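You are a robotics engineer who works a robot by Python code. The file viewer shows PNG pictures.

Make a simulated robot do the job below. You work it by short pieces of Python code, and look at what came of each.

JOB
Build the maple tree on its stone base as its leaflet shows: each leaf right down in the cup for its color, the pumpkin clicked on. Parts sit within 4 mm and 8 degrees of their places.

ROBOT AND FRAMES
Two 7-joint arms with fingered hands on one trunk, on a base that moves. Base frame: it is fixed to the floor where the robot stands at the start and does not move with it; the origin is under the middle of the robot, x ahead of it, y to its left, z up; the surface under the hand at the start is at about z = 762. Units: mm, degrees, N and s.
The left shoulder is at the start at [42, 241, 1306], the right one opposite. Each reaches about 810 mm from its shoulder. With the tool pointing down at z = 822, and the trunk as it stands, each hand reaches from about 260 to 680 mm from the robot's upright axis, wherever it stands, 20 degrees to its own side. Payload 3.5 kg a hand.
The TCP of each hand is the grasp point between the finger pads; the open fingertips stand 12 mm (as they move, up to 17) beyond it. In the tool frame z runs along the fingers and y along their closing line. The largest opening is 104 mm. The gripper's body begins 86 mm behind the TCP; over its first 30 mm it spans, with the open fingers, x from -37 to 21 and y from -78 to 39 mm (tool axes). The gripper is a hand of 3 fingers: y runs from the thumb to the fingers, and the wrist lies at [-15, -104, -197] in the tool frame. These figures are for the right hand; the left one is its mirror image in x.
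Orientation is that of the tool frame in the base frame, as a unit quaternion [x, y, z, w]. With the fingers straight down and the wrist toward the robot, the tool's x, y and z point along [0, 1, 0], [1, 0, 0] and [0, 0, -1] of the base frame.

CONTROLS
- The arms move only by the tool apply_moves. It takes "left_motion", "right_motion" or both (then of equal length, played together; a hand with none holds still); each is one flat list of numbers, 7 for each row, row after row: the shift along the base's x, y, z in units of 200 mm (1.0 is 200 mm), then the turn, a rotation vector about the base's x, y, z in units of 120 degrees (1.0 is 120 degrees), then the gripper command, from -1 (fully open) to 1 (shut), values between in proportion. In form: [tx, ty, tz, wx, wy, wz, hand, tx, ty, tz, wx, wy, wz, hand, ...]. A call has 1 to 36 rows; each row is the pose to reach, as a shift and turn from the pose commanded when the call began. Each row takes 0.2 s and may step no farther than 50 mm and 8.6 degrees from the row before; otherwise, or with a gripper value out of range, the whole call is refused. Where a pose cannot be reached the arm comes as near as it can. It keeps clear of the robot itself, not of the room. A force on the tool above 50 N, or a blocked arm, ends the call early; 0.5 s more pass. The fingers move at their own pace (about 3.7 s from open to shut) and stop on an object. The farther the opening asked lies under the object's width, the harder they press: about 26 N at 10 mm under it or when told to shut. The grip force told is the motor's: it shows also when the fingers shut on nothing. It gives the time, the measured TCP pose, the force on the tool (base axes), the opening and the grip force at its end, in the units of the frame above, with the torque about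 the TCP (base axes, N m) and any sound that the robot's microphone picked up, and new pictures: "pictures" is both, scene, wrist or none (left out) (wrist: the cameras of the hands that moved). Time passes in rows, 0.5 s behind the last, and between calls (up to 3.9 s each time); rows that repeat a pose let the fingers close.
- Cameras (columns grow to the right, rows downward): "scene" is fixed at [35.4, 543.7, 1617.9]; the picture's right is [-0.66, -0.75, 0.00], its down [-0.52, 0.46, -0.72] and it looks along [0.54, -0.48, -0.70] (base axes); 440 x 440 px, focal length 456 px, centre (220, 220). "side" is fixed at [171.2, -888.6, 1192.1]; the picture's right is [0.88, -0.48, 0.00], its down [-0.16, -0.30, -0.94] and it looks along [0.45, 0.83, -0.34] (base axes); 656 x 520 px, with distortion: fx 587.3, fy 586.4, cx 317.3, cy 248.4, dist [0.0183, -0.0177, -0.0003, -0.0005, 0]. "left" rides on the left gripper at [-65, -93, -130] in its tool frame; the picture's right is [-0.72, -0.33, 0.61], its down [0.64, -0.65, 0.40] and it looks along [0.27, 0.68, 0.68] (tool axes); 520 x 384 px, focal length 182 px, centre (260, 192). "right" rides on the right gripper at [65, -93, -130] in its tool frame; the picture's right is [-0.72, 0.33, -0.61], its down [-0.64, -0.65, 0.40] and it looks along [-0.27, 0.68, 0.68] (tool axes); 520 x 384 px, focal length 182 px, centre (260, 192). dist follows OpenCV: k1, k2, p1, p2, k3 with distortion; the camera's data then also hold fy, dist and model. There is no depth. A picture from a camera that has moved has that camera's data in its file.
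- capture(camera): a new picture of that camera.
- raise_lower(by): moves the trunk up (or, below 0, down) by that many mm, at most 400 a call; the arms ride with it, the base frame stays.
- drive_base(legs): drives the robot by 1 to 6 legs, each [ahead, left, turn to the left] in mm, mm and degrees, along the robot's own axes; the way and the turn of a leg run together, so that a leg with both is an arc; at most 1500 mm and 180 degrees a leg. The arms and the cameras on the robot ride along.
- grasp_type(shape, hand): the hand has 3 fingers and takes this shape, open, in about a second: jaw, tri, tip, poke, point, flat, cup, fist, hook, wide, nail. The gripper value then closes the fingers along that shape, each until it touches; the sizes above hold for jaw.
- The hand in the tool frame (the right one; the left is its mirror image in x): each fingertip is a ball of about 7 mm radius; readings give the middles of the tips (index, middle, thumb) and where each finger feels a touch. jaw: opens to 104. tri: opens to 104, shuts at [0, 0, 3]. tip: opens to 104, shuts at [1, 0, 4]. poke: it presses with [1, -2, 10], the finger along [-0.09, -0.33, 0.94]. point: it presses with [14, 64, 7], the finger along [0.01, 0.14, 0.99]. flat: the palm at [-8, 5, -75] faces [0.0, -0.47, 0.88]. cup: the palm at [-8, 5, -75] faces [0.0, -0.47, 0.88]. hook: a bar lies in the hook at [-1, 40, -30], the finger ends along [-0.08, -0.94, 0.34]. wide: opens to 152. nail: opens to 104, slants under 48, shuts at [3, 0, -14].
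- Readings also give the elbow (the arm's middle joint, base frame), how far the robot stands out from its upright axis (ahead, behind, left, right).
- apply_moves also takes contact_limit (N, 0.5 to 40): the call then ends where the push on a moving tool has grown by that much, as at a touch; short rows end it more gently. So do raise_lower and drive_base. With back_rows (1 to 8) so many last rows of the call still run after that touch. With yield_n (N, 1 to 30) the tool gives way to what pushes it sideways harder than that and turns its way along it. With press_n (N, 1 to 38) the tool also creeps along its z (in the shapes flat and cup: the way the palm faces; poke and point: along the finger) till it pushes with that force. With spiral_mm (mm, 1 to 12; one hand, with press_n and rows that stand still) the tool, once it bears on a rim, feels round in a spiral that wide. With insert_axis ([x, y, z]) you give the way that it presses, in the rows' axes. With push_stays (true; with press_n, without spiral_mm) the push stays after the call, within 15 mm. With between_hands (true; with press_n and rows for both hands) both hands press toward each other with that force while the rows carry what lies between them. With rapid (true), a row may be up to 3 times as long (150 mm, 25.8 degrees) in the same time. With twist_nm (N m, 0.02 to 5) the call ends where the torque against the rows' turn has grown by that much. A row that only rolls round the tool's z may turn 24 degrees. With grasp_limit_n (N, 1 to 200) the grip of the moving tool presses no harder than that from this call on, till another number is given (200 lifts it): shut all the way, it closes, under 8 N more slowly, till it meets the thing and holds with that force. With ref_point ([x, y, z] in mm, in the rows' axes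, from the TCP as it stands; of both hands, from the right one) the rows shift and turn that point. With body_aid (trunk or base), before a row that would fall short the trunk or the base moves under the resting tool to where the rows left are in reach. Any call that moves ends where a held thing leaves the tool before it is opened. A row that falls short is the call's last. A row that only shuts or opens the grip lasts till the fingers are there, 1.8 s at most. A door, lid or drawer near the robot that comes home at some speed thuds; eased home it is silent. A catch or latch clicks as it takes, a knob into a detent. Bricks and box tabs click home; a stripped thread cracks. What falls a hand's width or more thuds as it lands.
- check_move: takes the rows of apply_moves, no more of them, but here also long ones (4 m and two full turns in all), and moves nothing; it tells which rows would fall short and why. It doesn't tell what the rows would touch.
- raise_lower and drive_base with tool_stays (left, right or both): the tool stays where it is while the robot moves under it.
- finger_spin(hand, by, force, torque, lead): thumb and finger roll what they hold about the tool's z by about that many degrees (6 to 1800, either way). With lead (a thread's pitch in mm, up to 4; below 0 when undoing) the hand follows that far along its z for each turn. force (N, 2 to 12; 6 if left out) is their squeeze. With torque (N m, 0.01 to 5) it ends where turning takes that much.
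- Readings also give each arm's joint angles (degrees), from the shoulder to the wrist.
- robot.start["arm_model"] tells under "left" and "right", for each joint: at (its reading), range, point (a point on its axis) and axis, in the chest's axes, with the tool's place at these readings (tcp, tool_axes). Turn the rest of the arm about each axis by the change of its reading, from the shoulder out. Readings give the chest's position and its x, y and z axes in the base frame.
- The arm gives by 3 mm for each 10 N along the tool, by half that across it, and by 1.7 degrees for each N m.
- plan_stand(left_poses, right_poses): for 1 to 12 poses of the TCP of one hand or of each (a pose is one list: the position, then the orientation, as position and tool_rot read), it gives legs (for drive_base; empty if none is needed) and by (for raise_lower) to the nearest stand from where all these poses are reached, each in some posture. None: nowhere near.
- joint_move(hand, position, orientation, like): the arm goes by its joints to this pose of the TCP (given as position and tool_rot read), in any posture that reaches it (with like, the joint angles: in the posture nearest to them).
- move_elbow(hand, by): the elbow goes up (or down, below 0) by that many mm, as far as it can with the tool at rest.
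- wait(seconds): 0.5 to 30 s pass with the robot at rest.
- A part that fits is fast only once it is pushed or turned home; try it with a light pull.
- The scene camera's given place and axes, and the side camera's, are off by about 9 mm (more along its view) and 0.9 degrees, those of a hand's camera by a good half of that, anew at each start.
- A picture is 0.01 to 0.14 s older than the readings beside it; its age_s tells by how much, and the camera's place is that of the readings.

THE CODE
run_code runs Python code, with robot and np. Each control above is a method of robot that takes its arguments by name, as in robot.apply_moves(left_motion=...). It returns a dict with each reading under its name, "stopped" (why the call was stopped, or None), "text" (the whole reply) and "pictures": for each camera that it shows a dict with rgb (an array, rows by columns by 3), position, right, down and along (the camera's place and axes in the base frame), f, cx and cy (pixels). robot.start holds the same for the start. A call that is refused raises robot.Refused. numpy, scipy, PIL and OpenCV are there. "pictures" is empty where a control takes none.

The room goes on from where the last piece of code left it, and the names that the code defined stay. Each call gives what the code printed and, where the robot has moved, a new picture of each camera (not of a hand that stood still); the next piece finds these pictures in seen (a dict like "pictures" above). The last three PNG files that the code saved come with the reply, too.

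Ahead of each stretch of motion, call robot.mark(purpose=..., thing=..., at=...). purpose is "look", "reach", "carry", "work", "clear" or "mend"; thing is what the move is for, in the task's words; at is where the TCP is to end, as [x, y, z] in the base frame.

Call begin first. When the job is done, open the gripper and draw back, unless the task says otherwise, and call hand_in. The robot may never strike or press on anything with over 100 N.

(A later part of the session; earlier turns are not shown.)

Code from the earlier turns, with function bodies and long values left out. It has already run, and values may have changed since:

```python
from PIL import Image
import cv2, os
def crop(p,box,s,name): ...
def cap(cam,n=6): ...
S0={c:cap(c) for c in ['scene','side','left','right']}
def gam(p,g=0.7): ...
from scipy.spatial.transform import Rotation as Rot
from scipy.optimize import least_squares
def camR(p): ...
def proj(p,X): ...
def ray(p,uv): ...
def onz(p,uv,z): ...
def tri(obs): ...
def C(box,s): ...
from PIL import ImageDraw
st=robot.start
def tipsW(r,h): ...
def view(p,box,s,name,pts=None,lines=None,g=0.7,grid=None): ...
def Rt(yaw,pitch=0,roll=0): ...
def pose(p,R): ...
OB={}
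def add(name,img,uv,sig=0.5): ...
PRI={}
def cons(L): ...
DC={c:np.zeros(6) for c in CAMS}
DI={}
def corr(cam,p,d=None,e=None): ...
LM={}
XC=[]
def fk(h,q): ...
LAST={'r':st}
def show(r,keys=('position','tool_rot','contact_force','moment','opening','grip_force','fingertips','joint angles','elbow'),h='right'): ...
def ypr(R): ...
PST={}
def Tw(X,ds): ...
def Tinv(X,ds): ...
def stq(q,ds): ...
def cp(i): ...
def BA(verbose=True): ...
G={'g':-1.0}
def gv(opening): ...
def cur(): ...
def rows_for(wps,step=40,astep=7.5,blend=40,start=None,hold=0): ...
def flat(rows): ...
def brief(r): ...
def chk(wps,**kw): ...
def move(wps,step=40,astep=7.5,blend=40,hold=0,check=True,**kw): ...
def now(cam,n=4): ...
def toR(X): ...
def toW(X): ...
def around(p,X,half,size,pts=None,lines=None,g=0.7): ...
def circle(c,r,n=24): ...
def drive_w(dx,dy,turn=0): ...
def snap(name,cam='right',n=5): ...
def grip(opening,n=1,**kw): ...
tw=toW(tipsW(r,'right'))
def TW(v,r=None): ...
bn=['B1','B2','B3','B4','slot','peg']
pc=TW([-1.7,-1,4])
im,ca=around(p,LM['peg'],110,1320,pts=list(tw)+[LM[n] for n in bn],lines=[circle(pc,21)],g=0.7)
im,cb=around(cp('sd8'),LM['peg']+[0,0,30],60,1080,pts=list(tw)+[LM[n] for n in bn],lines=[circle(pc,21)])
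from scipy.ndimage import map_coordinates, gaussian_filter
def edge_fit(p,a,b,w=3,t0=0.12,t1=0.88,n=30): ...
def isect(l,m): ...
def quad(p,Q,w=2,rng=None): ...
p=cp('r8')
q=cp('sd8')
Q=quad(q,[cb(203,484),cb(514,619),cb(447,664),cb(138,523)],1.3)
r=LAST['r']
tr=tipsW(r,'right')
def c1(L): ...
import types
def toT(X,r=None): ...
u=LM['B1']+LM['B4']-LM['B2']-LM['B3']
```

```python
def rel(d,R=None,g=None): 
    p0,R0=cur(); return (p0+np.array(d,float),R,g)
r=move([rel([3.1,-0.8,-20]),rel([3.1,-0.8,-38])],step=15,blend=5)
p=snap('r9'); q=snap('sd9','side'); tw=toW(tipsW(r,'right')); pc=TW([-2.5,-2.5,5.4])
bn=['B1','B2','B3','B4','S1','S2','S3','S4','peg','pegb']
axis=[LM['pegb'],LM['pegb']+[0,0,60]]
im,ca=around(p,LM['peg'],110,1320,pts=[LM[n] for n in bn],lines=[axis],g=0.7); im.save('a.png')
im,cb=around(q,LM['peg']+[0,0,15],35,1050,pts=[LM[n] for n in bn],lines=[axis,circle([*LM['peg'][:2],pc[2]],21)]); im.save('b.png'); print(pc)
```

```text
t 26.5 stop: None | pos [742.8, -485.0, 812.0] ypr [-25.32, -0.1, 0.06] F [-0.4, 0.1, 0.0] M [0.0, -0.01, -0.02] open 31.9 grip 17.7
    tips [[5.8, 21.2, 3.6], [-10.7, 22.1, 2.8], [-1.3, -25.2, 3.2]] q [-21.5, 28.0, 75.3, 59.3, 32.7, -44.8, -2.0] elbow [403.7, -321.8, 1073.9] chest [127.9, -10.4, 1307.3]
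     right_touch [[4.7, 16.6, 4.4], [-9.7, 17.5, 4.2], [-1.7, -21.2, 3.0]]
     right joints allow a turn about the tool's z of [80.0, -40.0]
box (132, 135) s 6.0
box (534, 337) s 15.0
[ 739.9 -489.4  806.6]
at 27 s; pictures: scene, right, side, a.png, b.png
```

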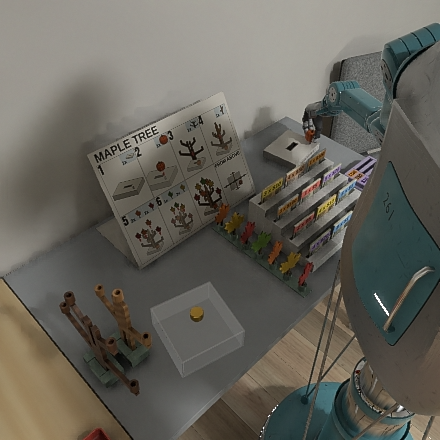

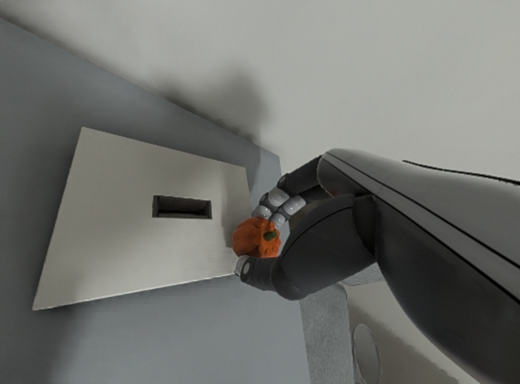

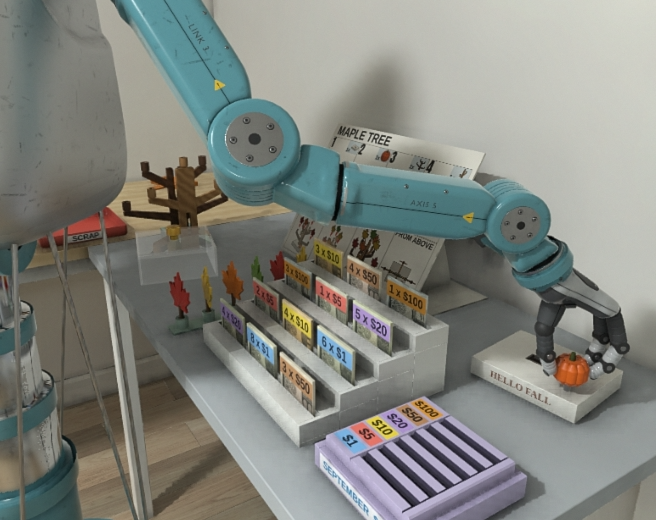

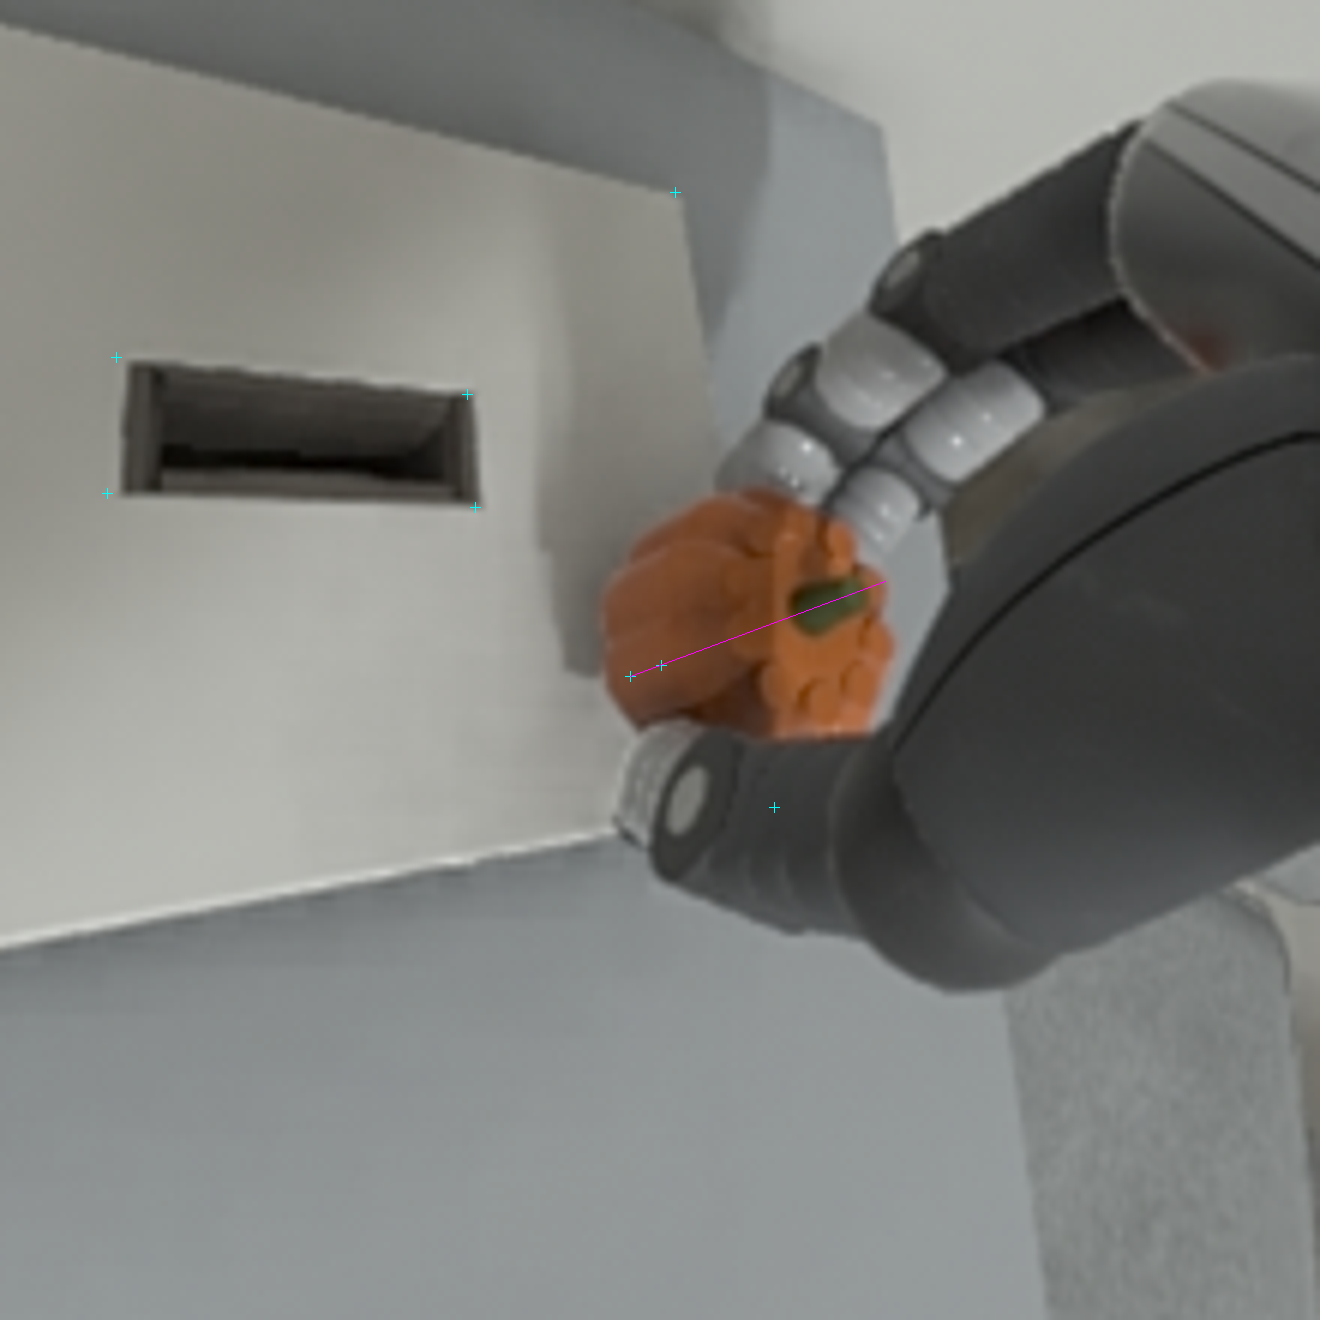

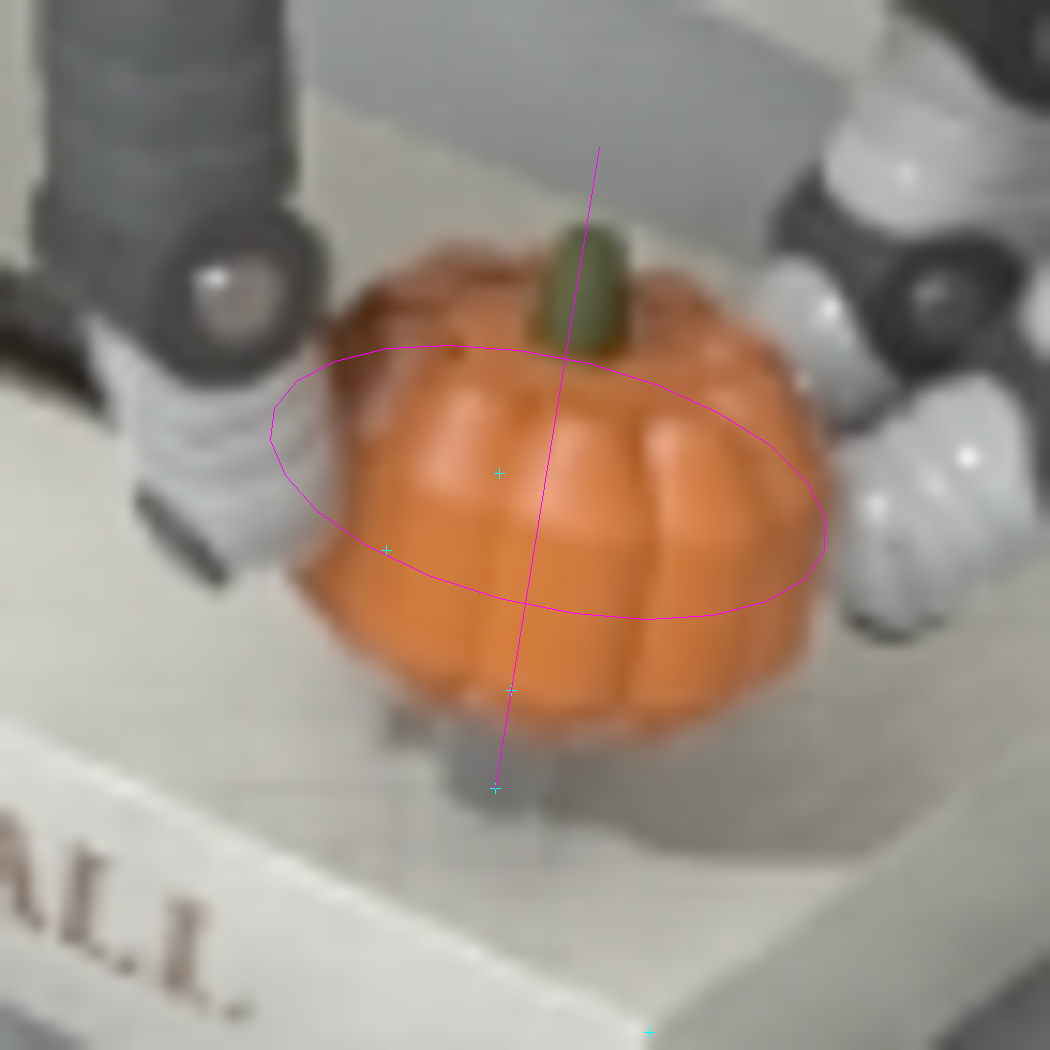

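```python
def stone_obs(name,skipB=False):
    p=cp(name)
    Q=quad(p,proj(p,[LM[n] for n in('S1','S2','S3','S4')]),3); Q=quad(p,Q,1.2)
    return Q
Q=quad(p,[ca(127,361),ca(474,394),ca(482,508),ca(119,494)],1.3)
for n,uv in zip(['S1','S2','S3','S4'],Q): add(n,'r9',uv,0.3)
Q=quad(p,[(81.5,127),ca(680,194),ca(778,808),(32,310)],2.5,[(.05,.95),(.05,.38),(.17,.95),(.05,.95)])
for n,uv in zip(['B1','B2','B3','B4'],Q): add(n,'r9',uv,0.4)
robot.mark(purpose='work',thing='pumpkin',at=[742,-484,796])
r=move([rel([-0.3,0.5,-3]),rel([-0.3,0.5,-19])],step=3,blend=1,contact_limit=8)
```

```text
t 28.8 stop: stopped in row 8 (right hand): the force on the tool changed by as much as was asked; the commanded pose now lies on the row's line, as far along as the tool got | pos [741.0, -486.2, 797.6] ypr [-25.32, -0.16, -0.04] F [-0.8, -2.0, 1.6] M [-0.01, 0.03, 0.0] open 29.5 grip 25.4
    tips [[5.8, 21.2, 3.6], [-11.2, 21.0, 4.3], [0.3, -25.9, 3.1]] q [-20.5, 28.6, 74.5, 55.8, 33.1, -42.1, -3.3] elbow [408.8, -316.4, 1074.9] chest [126.8, -11.2, 1306.3]
     right_touch [[4.4, 16.7, 3.7], [-8.6, 17.0, 3.9], [-1.2, -20.4, 3.8]]
     right joints allow a turn about the tool's z of [80.0, -30.0]
     heard snap
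     stopped in row 8 (right hand) the force on the tool changed by as much as was asked; the commanded pose now lies on the row's line, as far along as the tool got
at 29 s; pictures: scene, right, side
```

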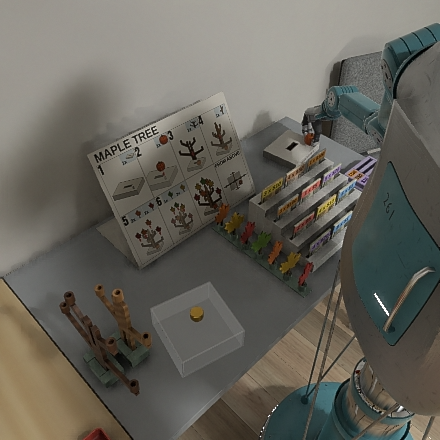

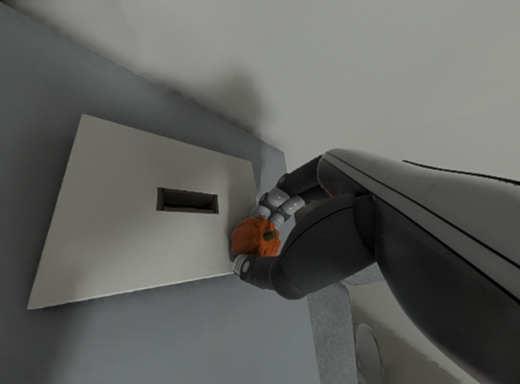

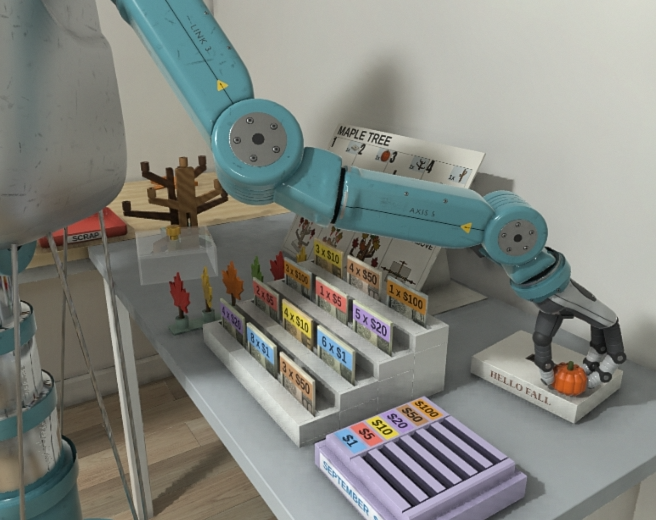

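```python
q=snap('sd10','side')
im,cb=around(q,LM['peg']+[0,0,15],35,700,pts=[LM['B3']],lines=[axis,circle([*LM['peg'][:2],791.3],21)]); im.save('a.png')
r=move([rel([0,0,1.8])],step=0.9,blend=0.1,hold=2,contact_limit=4)
q2=now('side')
im,cb=around(q2,LM['peg']+[0,0,15],35,700,pts=[LM['B3']],lines=[axis,circle([*LM['peg'][:2],791.3],21)]); im.save('b.png')
```

```text
box (534, 337) s 10.0
t 30.0 stop: None | pos [741.1, -485.7, 797.7] ypr [-25.32, -0.16, -0.04] F [-1.0, -4.2, 0.6] M [-0.02, 0.01, -0.02] open 29.7 grip 19.4
    tips [[5.4, 21.2, 4.6], [-10.9, 21.9, 4.3], [0.3, -25.9, 3.1]] q [-20.6, 28.4, 74.5, 56.1, 33.0, -42.2, -3.1] elbow [407.8, -315.2, 1073.8] chest [127.2, -11.5, 1306.4]
     left_mean force [-0.39, 0.03, -0.09]
     right_mean force [-1.26, -3.05, 1.2]
     right_touch [[3.5, 17.1, 3.9], [-9.0, 16.5, 4.6], [-1.2, -21.4, 3.5]]
     right joints allow a turn about the tool's z of [80.0, -30.0]
box (534, 337) s 10.0
at 30 s; pictures: scene, side, a.png, b.png
```

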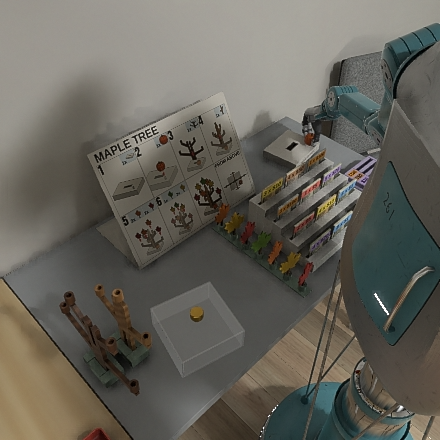

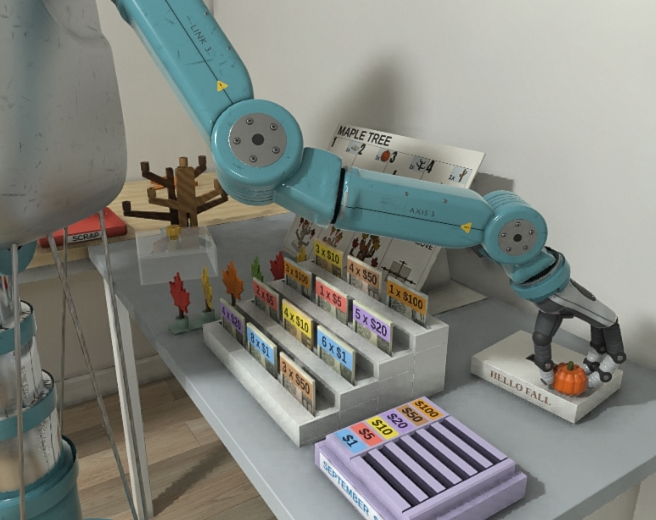

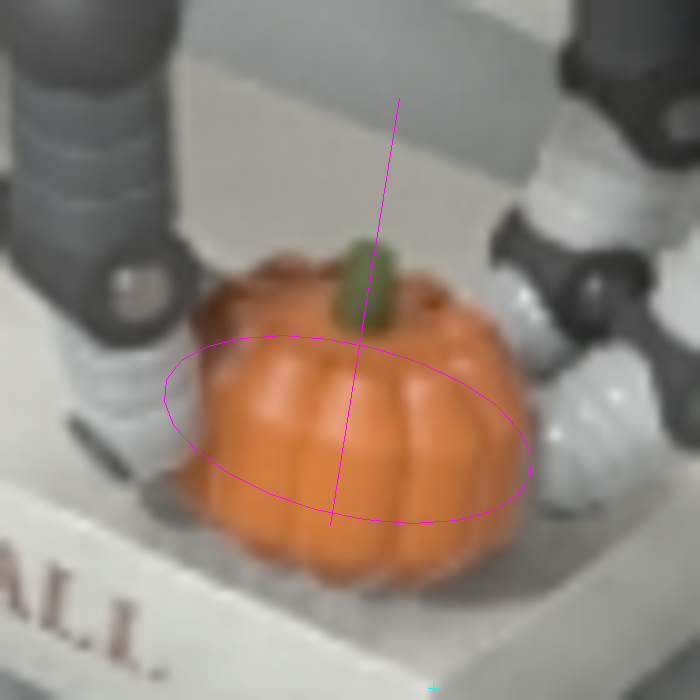

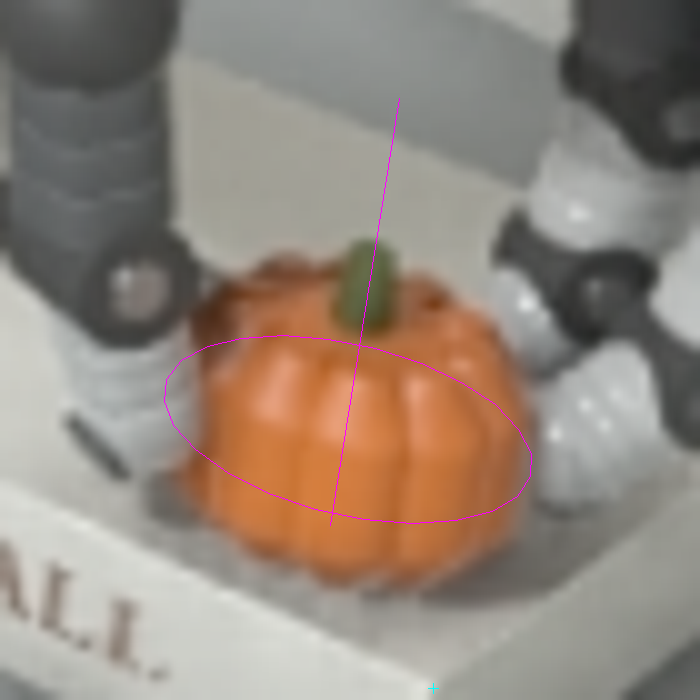

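```python
r=move([rel([0,0,4])],step=1.2,blend=0.1,contact_limit=3)
q2=now('side')
im,cb=around(q2,LM['peg']+[0,0,15],35,700,pts=[LM['B3']],lines=[axis,circle([*LM['peg'][:2],791.3],21)]); im.save('b.png')
```

```text
t 31.2 stop: stopped in row 3 (right hand): the force on the tool changed by as much as was asked; the commanded pose now lies on the row's line, as far along as the tool got | pos [740.6, -485.9, 797.8] ypr [-25.16, -0.22, -0.13] F [-1.1, -1.2, -0.8] M [-0.02, -0.05, 0.05] open 29.9 grip 20.4
    tips [[5.4, 21.2, 4.6], [-10.9, 21.9, 4.3], [1.4, -26.8, 3.5]] q [-20.7, 28.4, 74.5, 56.2, 33.3, -42.2, -3.3] elbow [407.8, -315.2, 1073.8] chest [127.3, -11.5, 1306.4]
     right_touch [[3.7, 16.7, 3.8], [-8.3, 17.7, 4.0], [-1.4, -20.6, 3.1]]
     right joints allow a turn about the tool's z of [80.0, -30.0]
     stopped in row 3 (right hand) the force on the tool changed by as much as was asked; the commanded pose now lies on the row's line, as far along as the tool got
box (534, 337) s 10.0
at 31 s; pictures: scene, side, b.png
```

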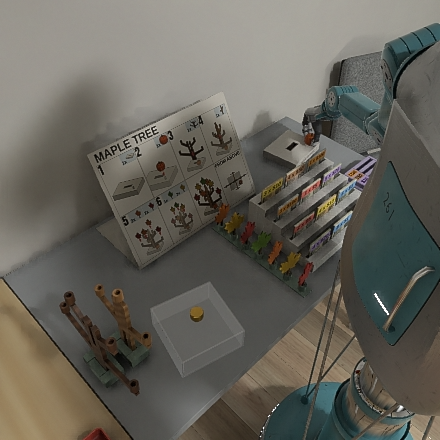

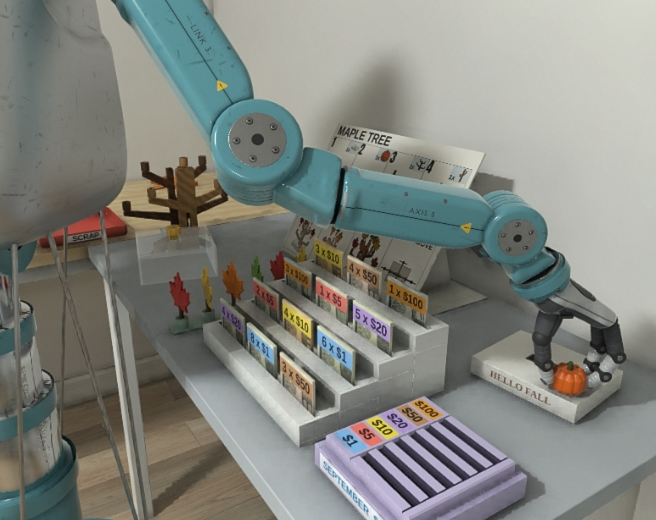

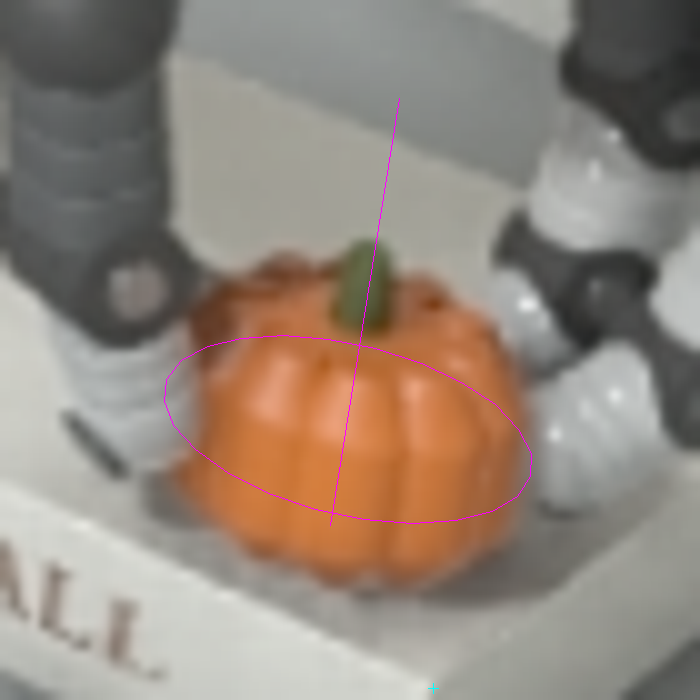

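```python
def rect(p,O,ux,uy,xr,yr,s=5,g=0.6,grid=10):
    xs=np.arange(xr[0],xr[1],1/s)+.5/s; ys=np.arange(yr[1],yr[0],-1/s)-.5/s
    XX,YY=np.meshgrid(xs,ys); Pw=np.array(O)+XX.reshape(-1,1)*np.array(ux)+YY.reshape(-1,1)*np.array(uy)
    uv=proj(p,Pw)-0.5
    out=cv2.remap(gam(p,g),uv[:,0].reshape(XX.shape).astype(np.float32),uv[:,1].reshape(XX.shape).astype(np.float32),cv2.INTER_CUBIC)
    im=Image.fromarray(out); d=ImageDraw.Draw(im)
    if grid:
        for x in range(int(np.ceil(xr[0]/grid))*grid,int(xr[1]),grid):
            d.text(((x-xr[0])*s-6,2),str(x),fill=(255,255,0))
            for y in range(int(np.ceil(yr[0]/grid))*grid,int(yr[1]),grid):
                a,b=(x-xr[0])*s,(yr[1]-y)*s; d.line([a-2,b,a+2,b],fill=(0,255,255)); d.line([a,b-2,a,b+2],fill=(0,255,255))
        for y in range(int(np.ceil(yr[0]/grid))*grid,int(yr[1]),grid): d.text((2,(yr[1]-y)*s-5),str(y),fill=(255,255,0))
    return im
def hcat(ims,name):
    W=sum(i.width for i in ims);H=max(i.height for i in ims); o=Image.new('RGB',(W,H)); x=0
    for i in ims: o.paste(i,(x,0)); x+=i.width
    o.save(name)
def ud(a): return np.array([np.cos(np.radians(a)),np.sin(np.radians(a)),0])
Z=np.array([0,0,1.])
DCn=(LM['Dhn']+LM['Dhf']+LM['Dln']+LM['Dlf'])/4*[1,1,0]; LCn=(LM['Ltop']+LM['Lnear']+LM['Lfar'])/3*[1,1,0]; print(DCn,LCn)
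hcat([rect(cp(i),DCn-5*ud(93),ud(3),Z,(-45,45),(745,945),5) for i in('r1','r2')]+[rect(cp('sc8'),DCn+5*ud(93),ud(3),Z,(-45,45),(745,945),5)],'a.png')
hcat([rect(cp(i),LCn-5*ud(93),ud(3),Z,(-45,45),(745,955),5) for i in('r1','r2','side')],'b.png')
```

```text
[513.3 413.4   0. ] [516.6 350.1   0. ]
at 31 s; pictures: a.png, b.png
```

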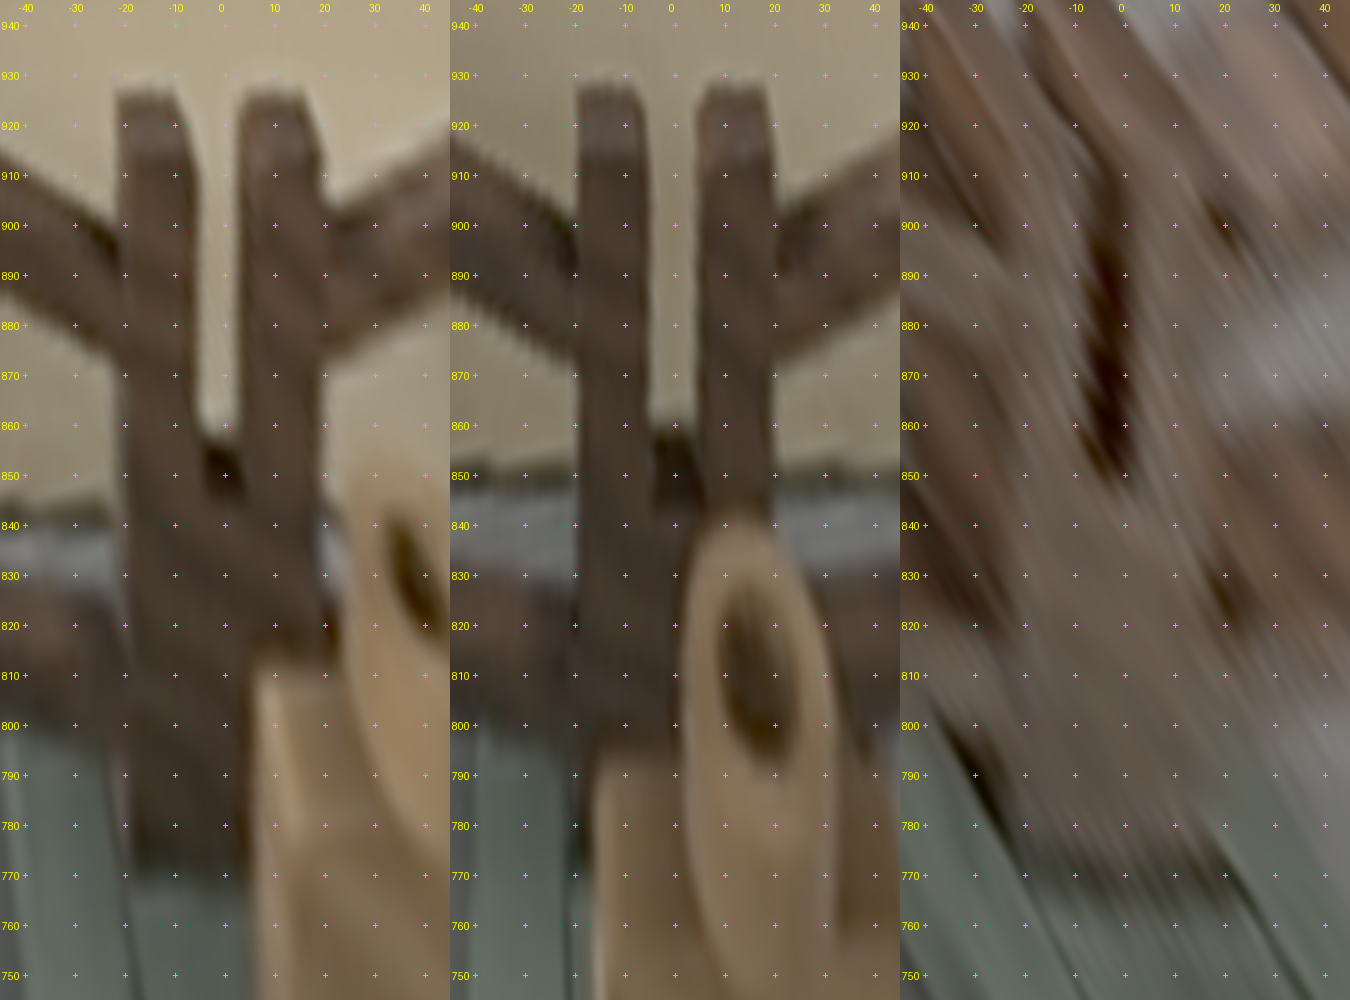

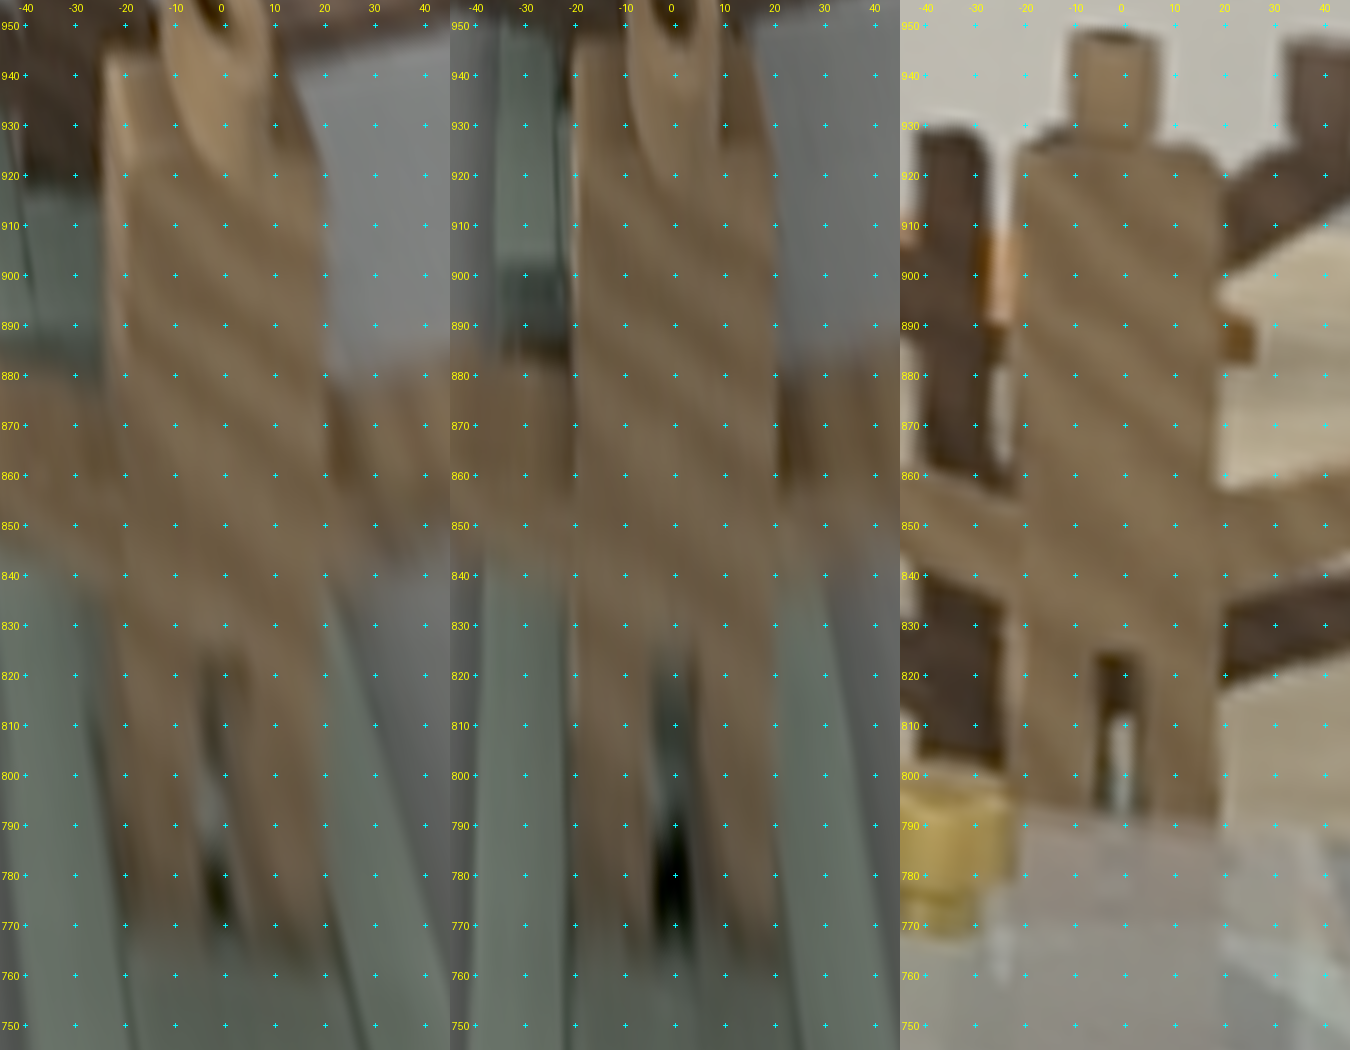

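```python
robot.mark(purpose='clear',thing='pumpkin',at=[740,-486,860])
grip(54)
GD=toR(DCn)+Rt(93).apply([4.5,1,0]); GD[2]=898
robot.mark(purpose='reach',thing='dark trunk plate',at=[float(x) for x in GD])
r=move([([740,-486,900],None,None),([725,-420,970],Rt(-15),gv(50)),([690,-80,1000],Rt(25),gv(32)),([590,280,1005],Rt(78),None),([GD[0],GD[1],1000],Rt(93),None),([GD[0],GD[1],950],None,None)],step=44,blend=40)
p=snap('r11'); snap('sd11','side'); snap('sc11','scene'); tw=toW(tipsW(r,'right'))
cn=['Ltop','Lnear','Lfar','Dhn','Dhf','Dln','Dlf']
im,ca=around(p,DCn+[-20,-20,890],130,1300,pts=list(tw)+[LM[n] for n in cn],g=0.6); im.save('a.png')
im,cb=around(cp('sd11'),LM['slot'],85,1020,pts=[LM[n] for n in bn]); im.save('b.png')
im,cc=around(cp('sc11'),DCn+[0,0,900],70,980,pts=list(tw)+[LM[n] for n in cn]); im.save('c.png')
```

```text
t 32.5 stop: None | pos [740.9, -483.9, 797.7] ypr [-25.32, -0.25, 0.03] F [0.9, 0.0, 0.3] M [0.0, -0.02, 0.0] open 52.3 grip 0.0
    tips [[5.8, 34.0, 3.7], [-11.2, 34.1, 3.6], [-0.2, -35.4, 2.5]] q [-20.6, 28.3, 74.5, 56.4, 33.1, -42.4, -3.0] elbow [408.8, -317.9, 1070.8] chest [126.9, -11.4, 1306.9]
     left_mean force [-0.05, -0.06, 0.03]
     right_mean force [0.12, -0.74, 0.16]
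     right joints allow a turn about the tool's z of [80.0, -30.0]
t 38.4 stop: None | pos [508.3, 416.4, 950.3] ypr [93.32, 0.46, 0.22] F [0.4, -0.5, -0.2] M [-0.03, -0.01, -0.03] open 32.6 grip 0.1
    tips [[6.4, 22.5, 3.7], [-11.4, 23.3, 4.1], [-0.4, -24.7, 2.8]] q [49.8, 6.6, -37.0, 66.0, 37.0, -65.0, -10.2] elbow [487.9, 38.5, 1117.3] chest [127.3, -11.2, 1307.7]
     right joints allow a turn about the tool's z of [100.0, -40.0]
box (72, 126) s 5.0
box (460, 278) s 6.0
box (21, 257) s 7.0
at 38 s; pictures: scene, right, side, a.png, b.png, c.png
```

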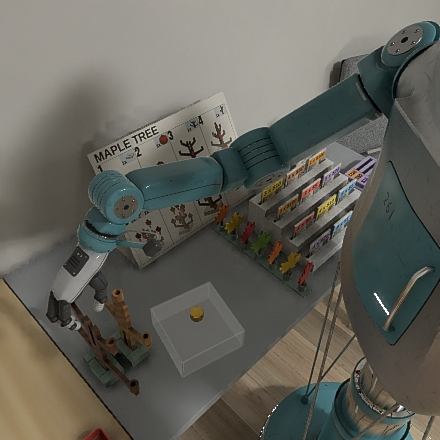

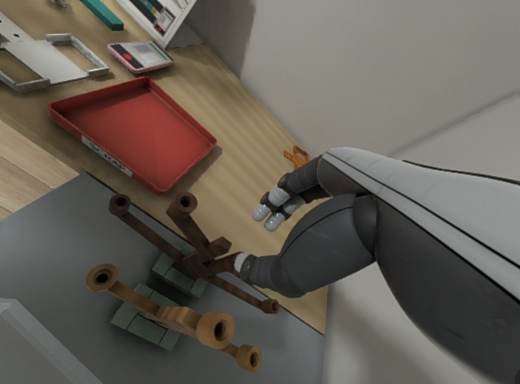

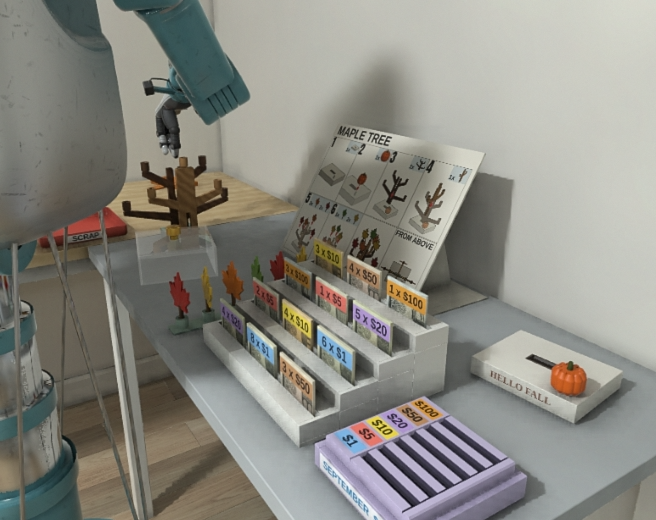

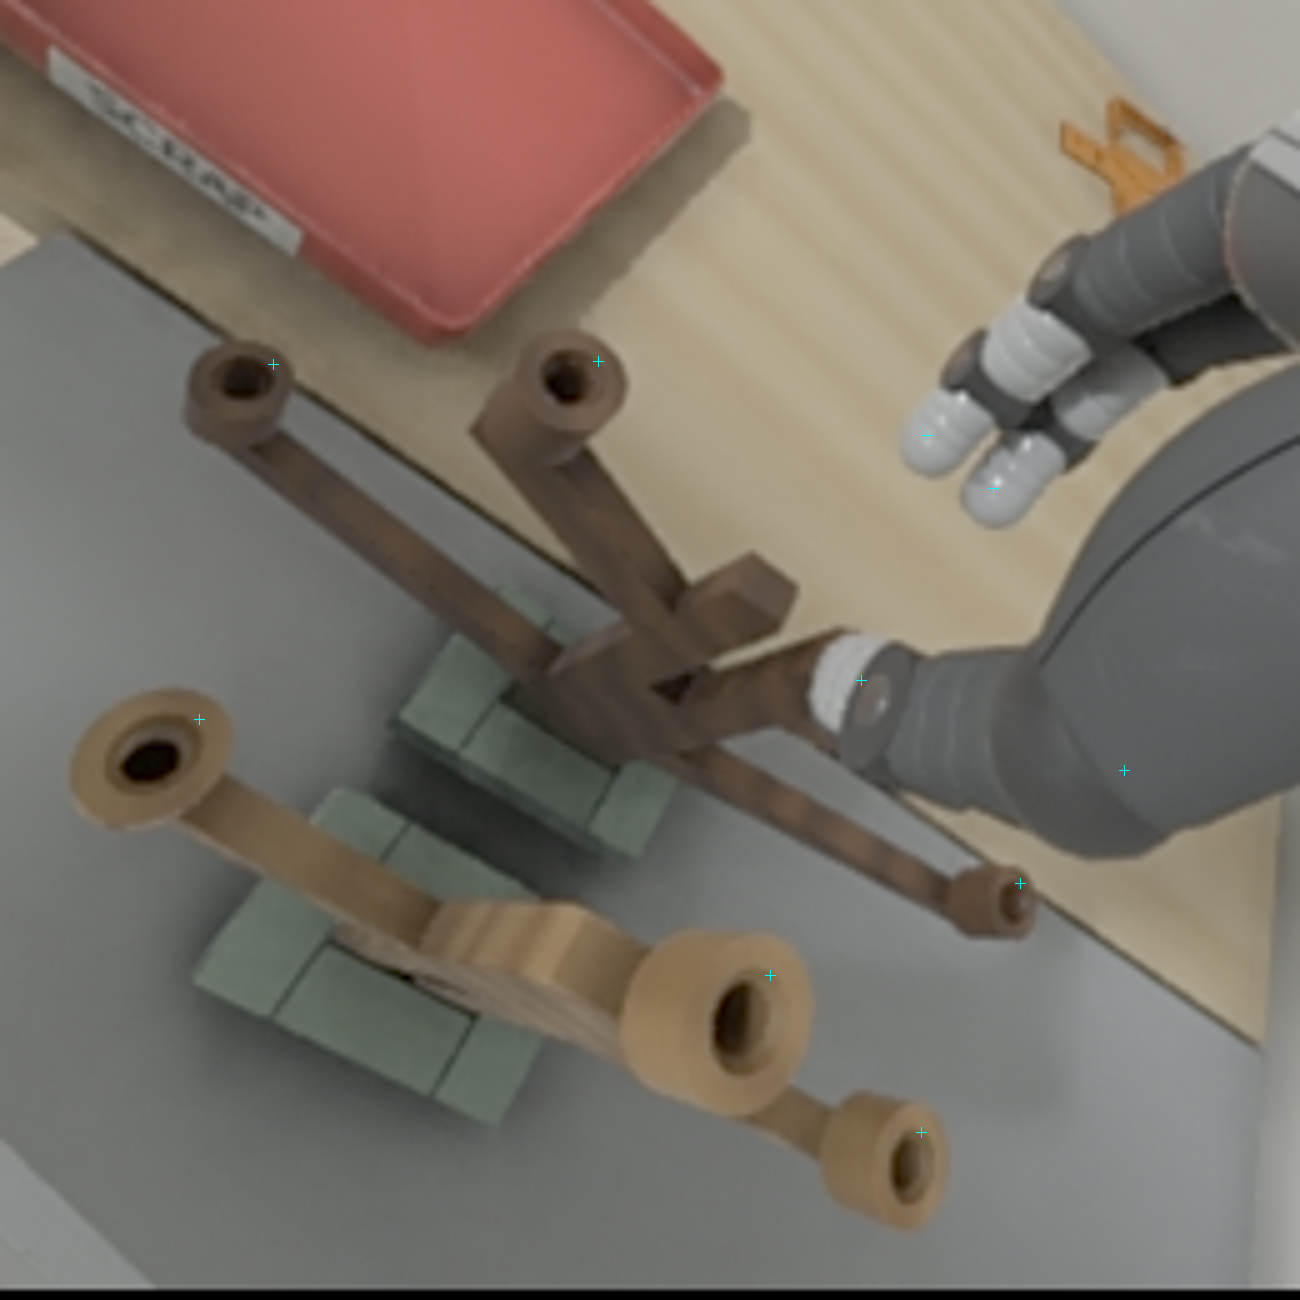

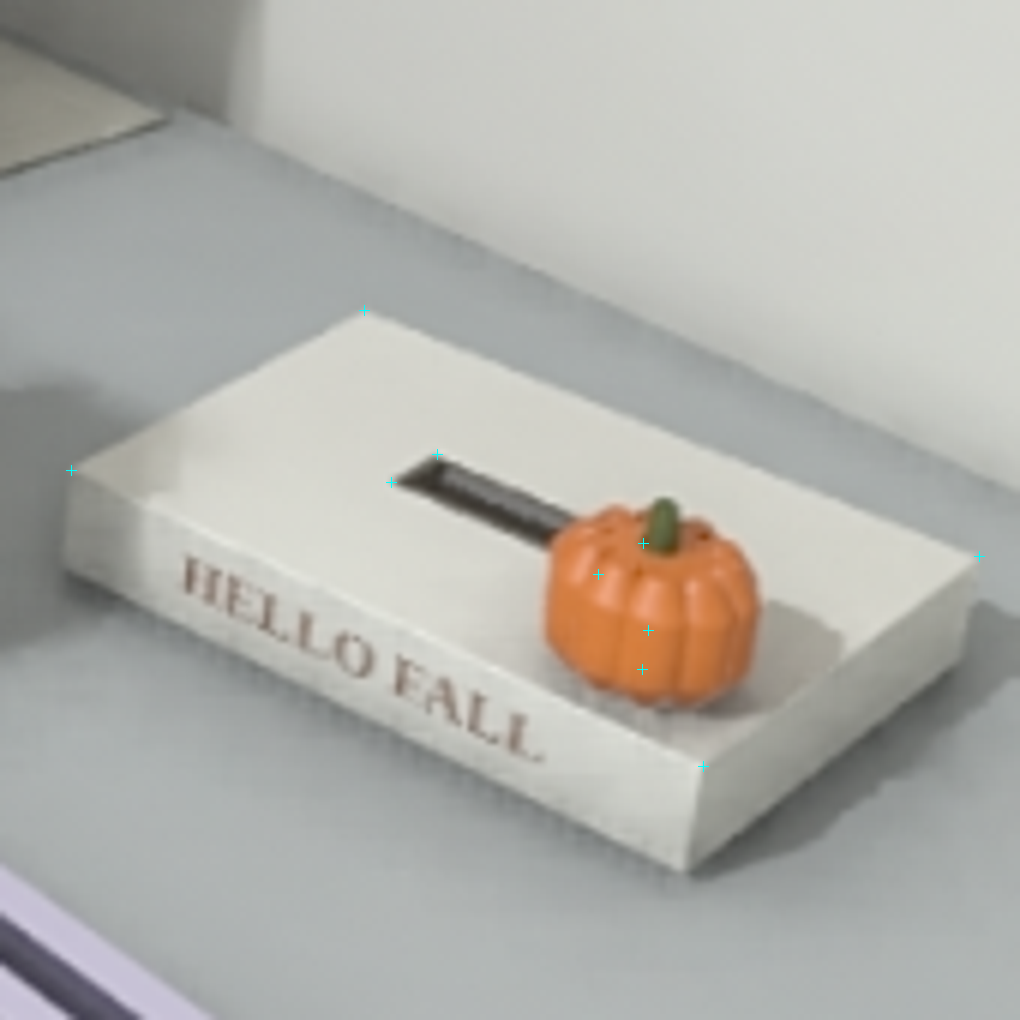

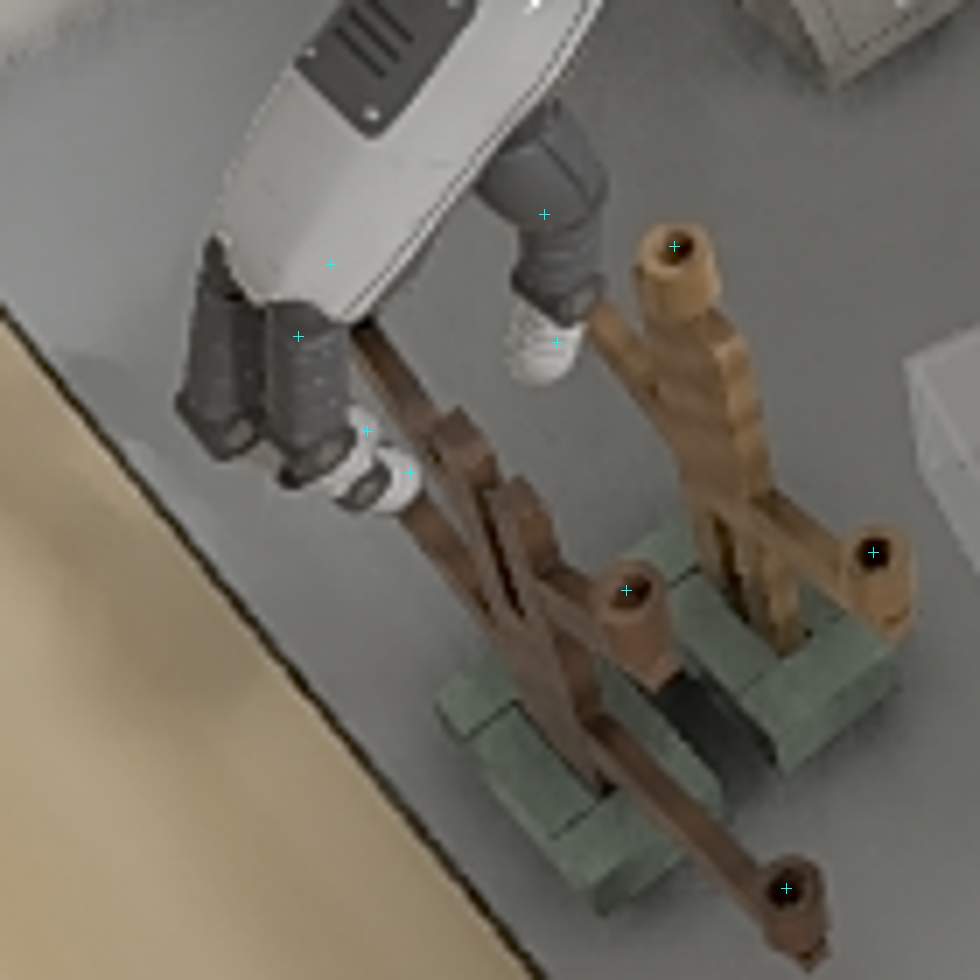

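```python
for n,uv in dict(Ltop=ca(752,1020),Lnear=ca(153,757),Lfar=ca(912,1165),Dhn=ca(571,381),Dln=ca(244,378),Dlf=ca(1013,900)).items(): add(n,'r11',uv,0.4)
BA(cn+['slot','B3b']); print(DI['r11'],DI['r9'],DI['r8'])
RM=Rot.from_quat(st['right_tool_rot']).inv().as_matrix()@camR(S0['right']).T   # camera axes in tool frame
PM=np.array([65.3,-92.7,-129.8])
def hp(p):
    """true TCP pose from a corrected hand-camera pose"""
    R=Rot.from_rotvec(np.radians(DC['right'][3:])).as_matrix().T@camR(p); pos=np.array(p['position'])-R.T@DC['right'][:3]
    Rw=R.T@RM.T; return pos-Rw@PM,Rot.from_matrix(Rw)
a,b=hp(cp('r11')); print(a,ypr(b),cur()[0])
a,b=hp(cp('r9')); print(a,ypr(b))
a,b=hp(cp('r8')); print(a,ypr(b))
DCn=(LM['Dhn']+LM['Dhf']+LM['Dln']+LM['Dlf'])/4*[1,1,0]; LCn=(LM['Ltop']+LM['Lnear']+LM['Lfar'])/3*[1,1,0]; print(DCn,LCn)
for a_,b_ in [('Dhn','Dhf'),('Dln','Dlf'),('Lnear','Lfar')]:
    u=LM[b_]-LM[a_]; print(np.linalg.norm(u),np.degrees(np.arctan2(u[1],u[0])),(LM[b_]+LM[a_])/2)
rect(cp('sd8'),a,b.apply([0,1,0]),Z,(-110,70),(-25,130),6).save('a.png')
```

```text
cost 61.17499669010256 312
scene [-3.99, 1.84, -9.18, 0.32, -0.99, 1.0] [2.27, 2.0, 1.58, 0.1, 0.12, 0.09]
side [-1.99, 2.2, -1.0, -0.33, -0.17, -0.29] [1.57, 1.49, 1.92, 0.09, 0.09, 0.08]
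left [1.34, -1.59, 10.65, -0.03, 0.19, -0.19] [1.25, 1.25, 1.68, 0.18, 0.18, 0.16]
right [-0.16, -4.38, 13.17, -0.16, -0.07, -0.17] [0.75, 0.75, 0.83, 0.13, 0.13, 0.11]
stand 1 [1.63, -1.2, -0.13] [1.8, 1.67, 0.21]
stand 2 [1.09, -0.5, -0.12] [1.68, 1.17, 0.21]
stand 3 [1.39, 0.35, -0.08] [4.59, 2.6, 0.64]
stand 4 [-0.03, -0.28, -0.07] [1.07, 1.07, 0.13]
Ltop [516.6 349.7 947.2] [1.  0.8 1. ] {}
Lnear [441.6 345.3 889. ] [0.9 0.8 1. ] {}
Lfar [591.4 353.7 888.9] [1.1 0.9 1. ] {}
Dhn [446.9 408.8 933. ] [0.9 0.9 0.9] {'left': [1.2, -0.1]}
Dhf [579.4 416.1 933.1] [1.1 0.9 1. ] {}
Dln [397.9 406.6 850.9] [1.  0.9 1. ] {}
Dlf [627.8 419.3 850.9] [1.2 1.  1.1] {}
slot [ 765.2 -431.1  777.4] [1.3 1.2 0.9] {}
B4 [ 691.6 -369.5  777.4] [1.2 1.1 0.9] {'scene': [-1.8, 0.5]}
B3b [ 721.  -516.   751.8] [1.4 1.3 0.9] {}
rth0 [ 430.2 -236.8 1064.7] [0.7 0.8 0.7] {'right': [0.5, -1.9]}
rind0 [ 547.8 -230.6 1063.6] [0.8 0.7 0.7] {'scene': [0.9, 0.3]}
lth0 [ 339.2  528.4 1079.8] [0.8 0.8 0.8] {'left': [-1.5, -0.8]}
pegb [ 738.5 -487.   777.4] [1.4 1.3 0.9] {'r8': [-1.2, 0.6]}
[-0.3 -0.4  0.9 -0.  -0.1 -0.1] [ 0.1 -0.2 -0.9 -0.   0.   0.1] [ 0.1  0.3  1.5 -0.  -0.   0. ]
[509.4 416.3 950.5] [93.22, 0.4, 0.09] [508.3 416.4 950.3]
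[ 741.  -486.   809.8] [-25.34, -0.21, 0.06]
[ 737.5 -484.1  848.4] [-25.37, -0.21, 0.09]
[513.  412.7   0. ] [516.5 349.6   0. ]
132.66481305201083 3.1841241603188135 [513.2 412.4 933.1]
230.26067573106786 3.1472609169836385 [512.9 413.  850.9]
150.0230854943941 3.232503309131713 [516.5 349.5 889. ]
at 38 s; pictures: a.png
```

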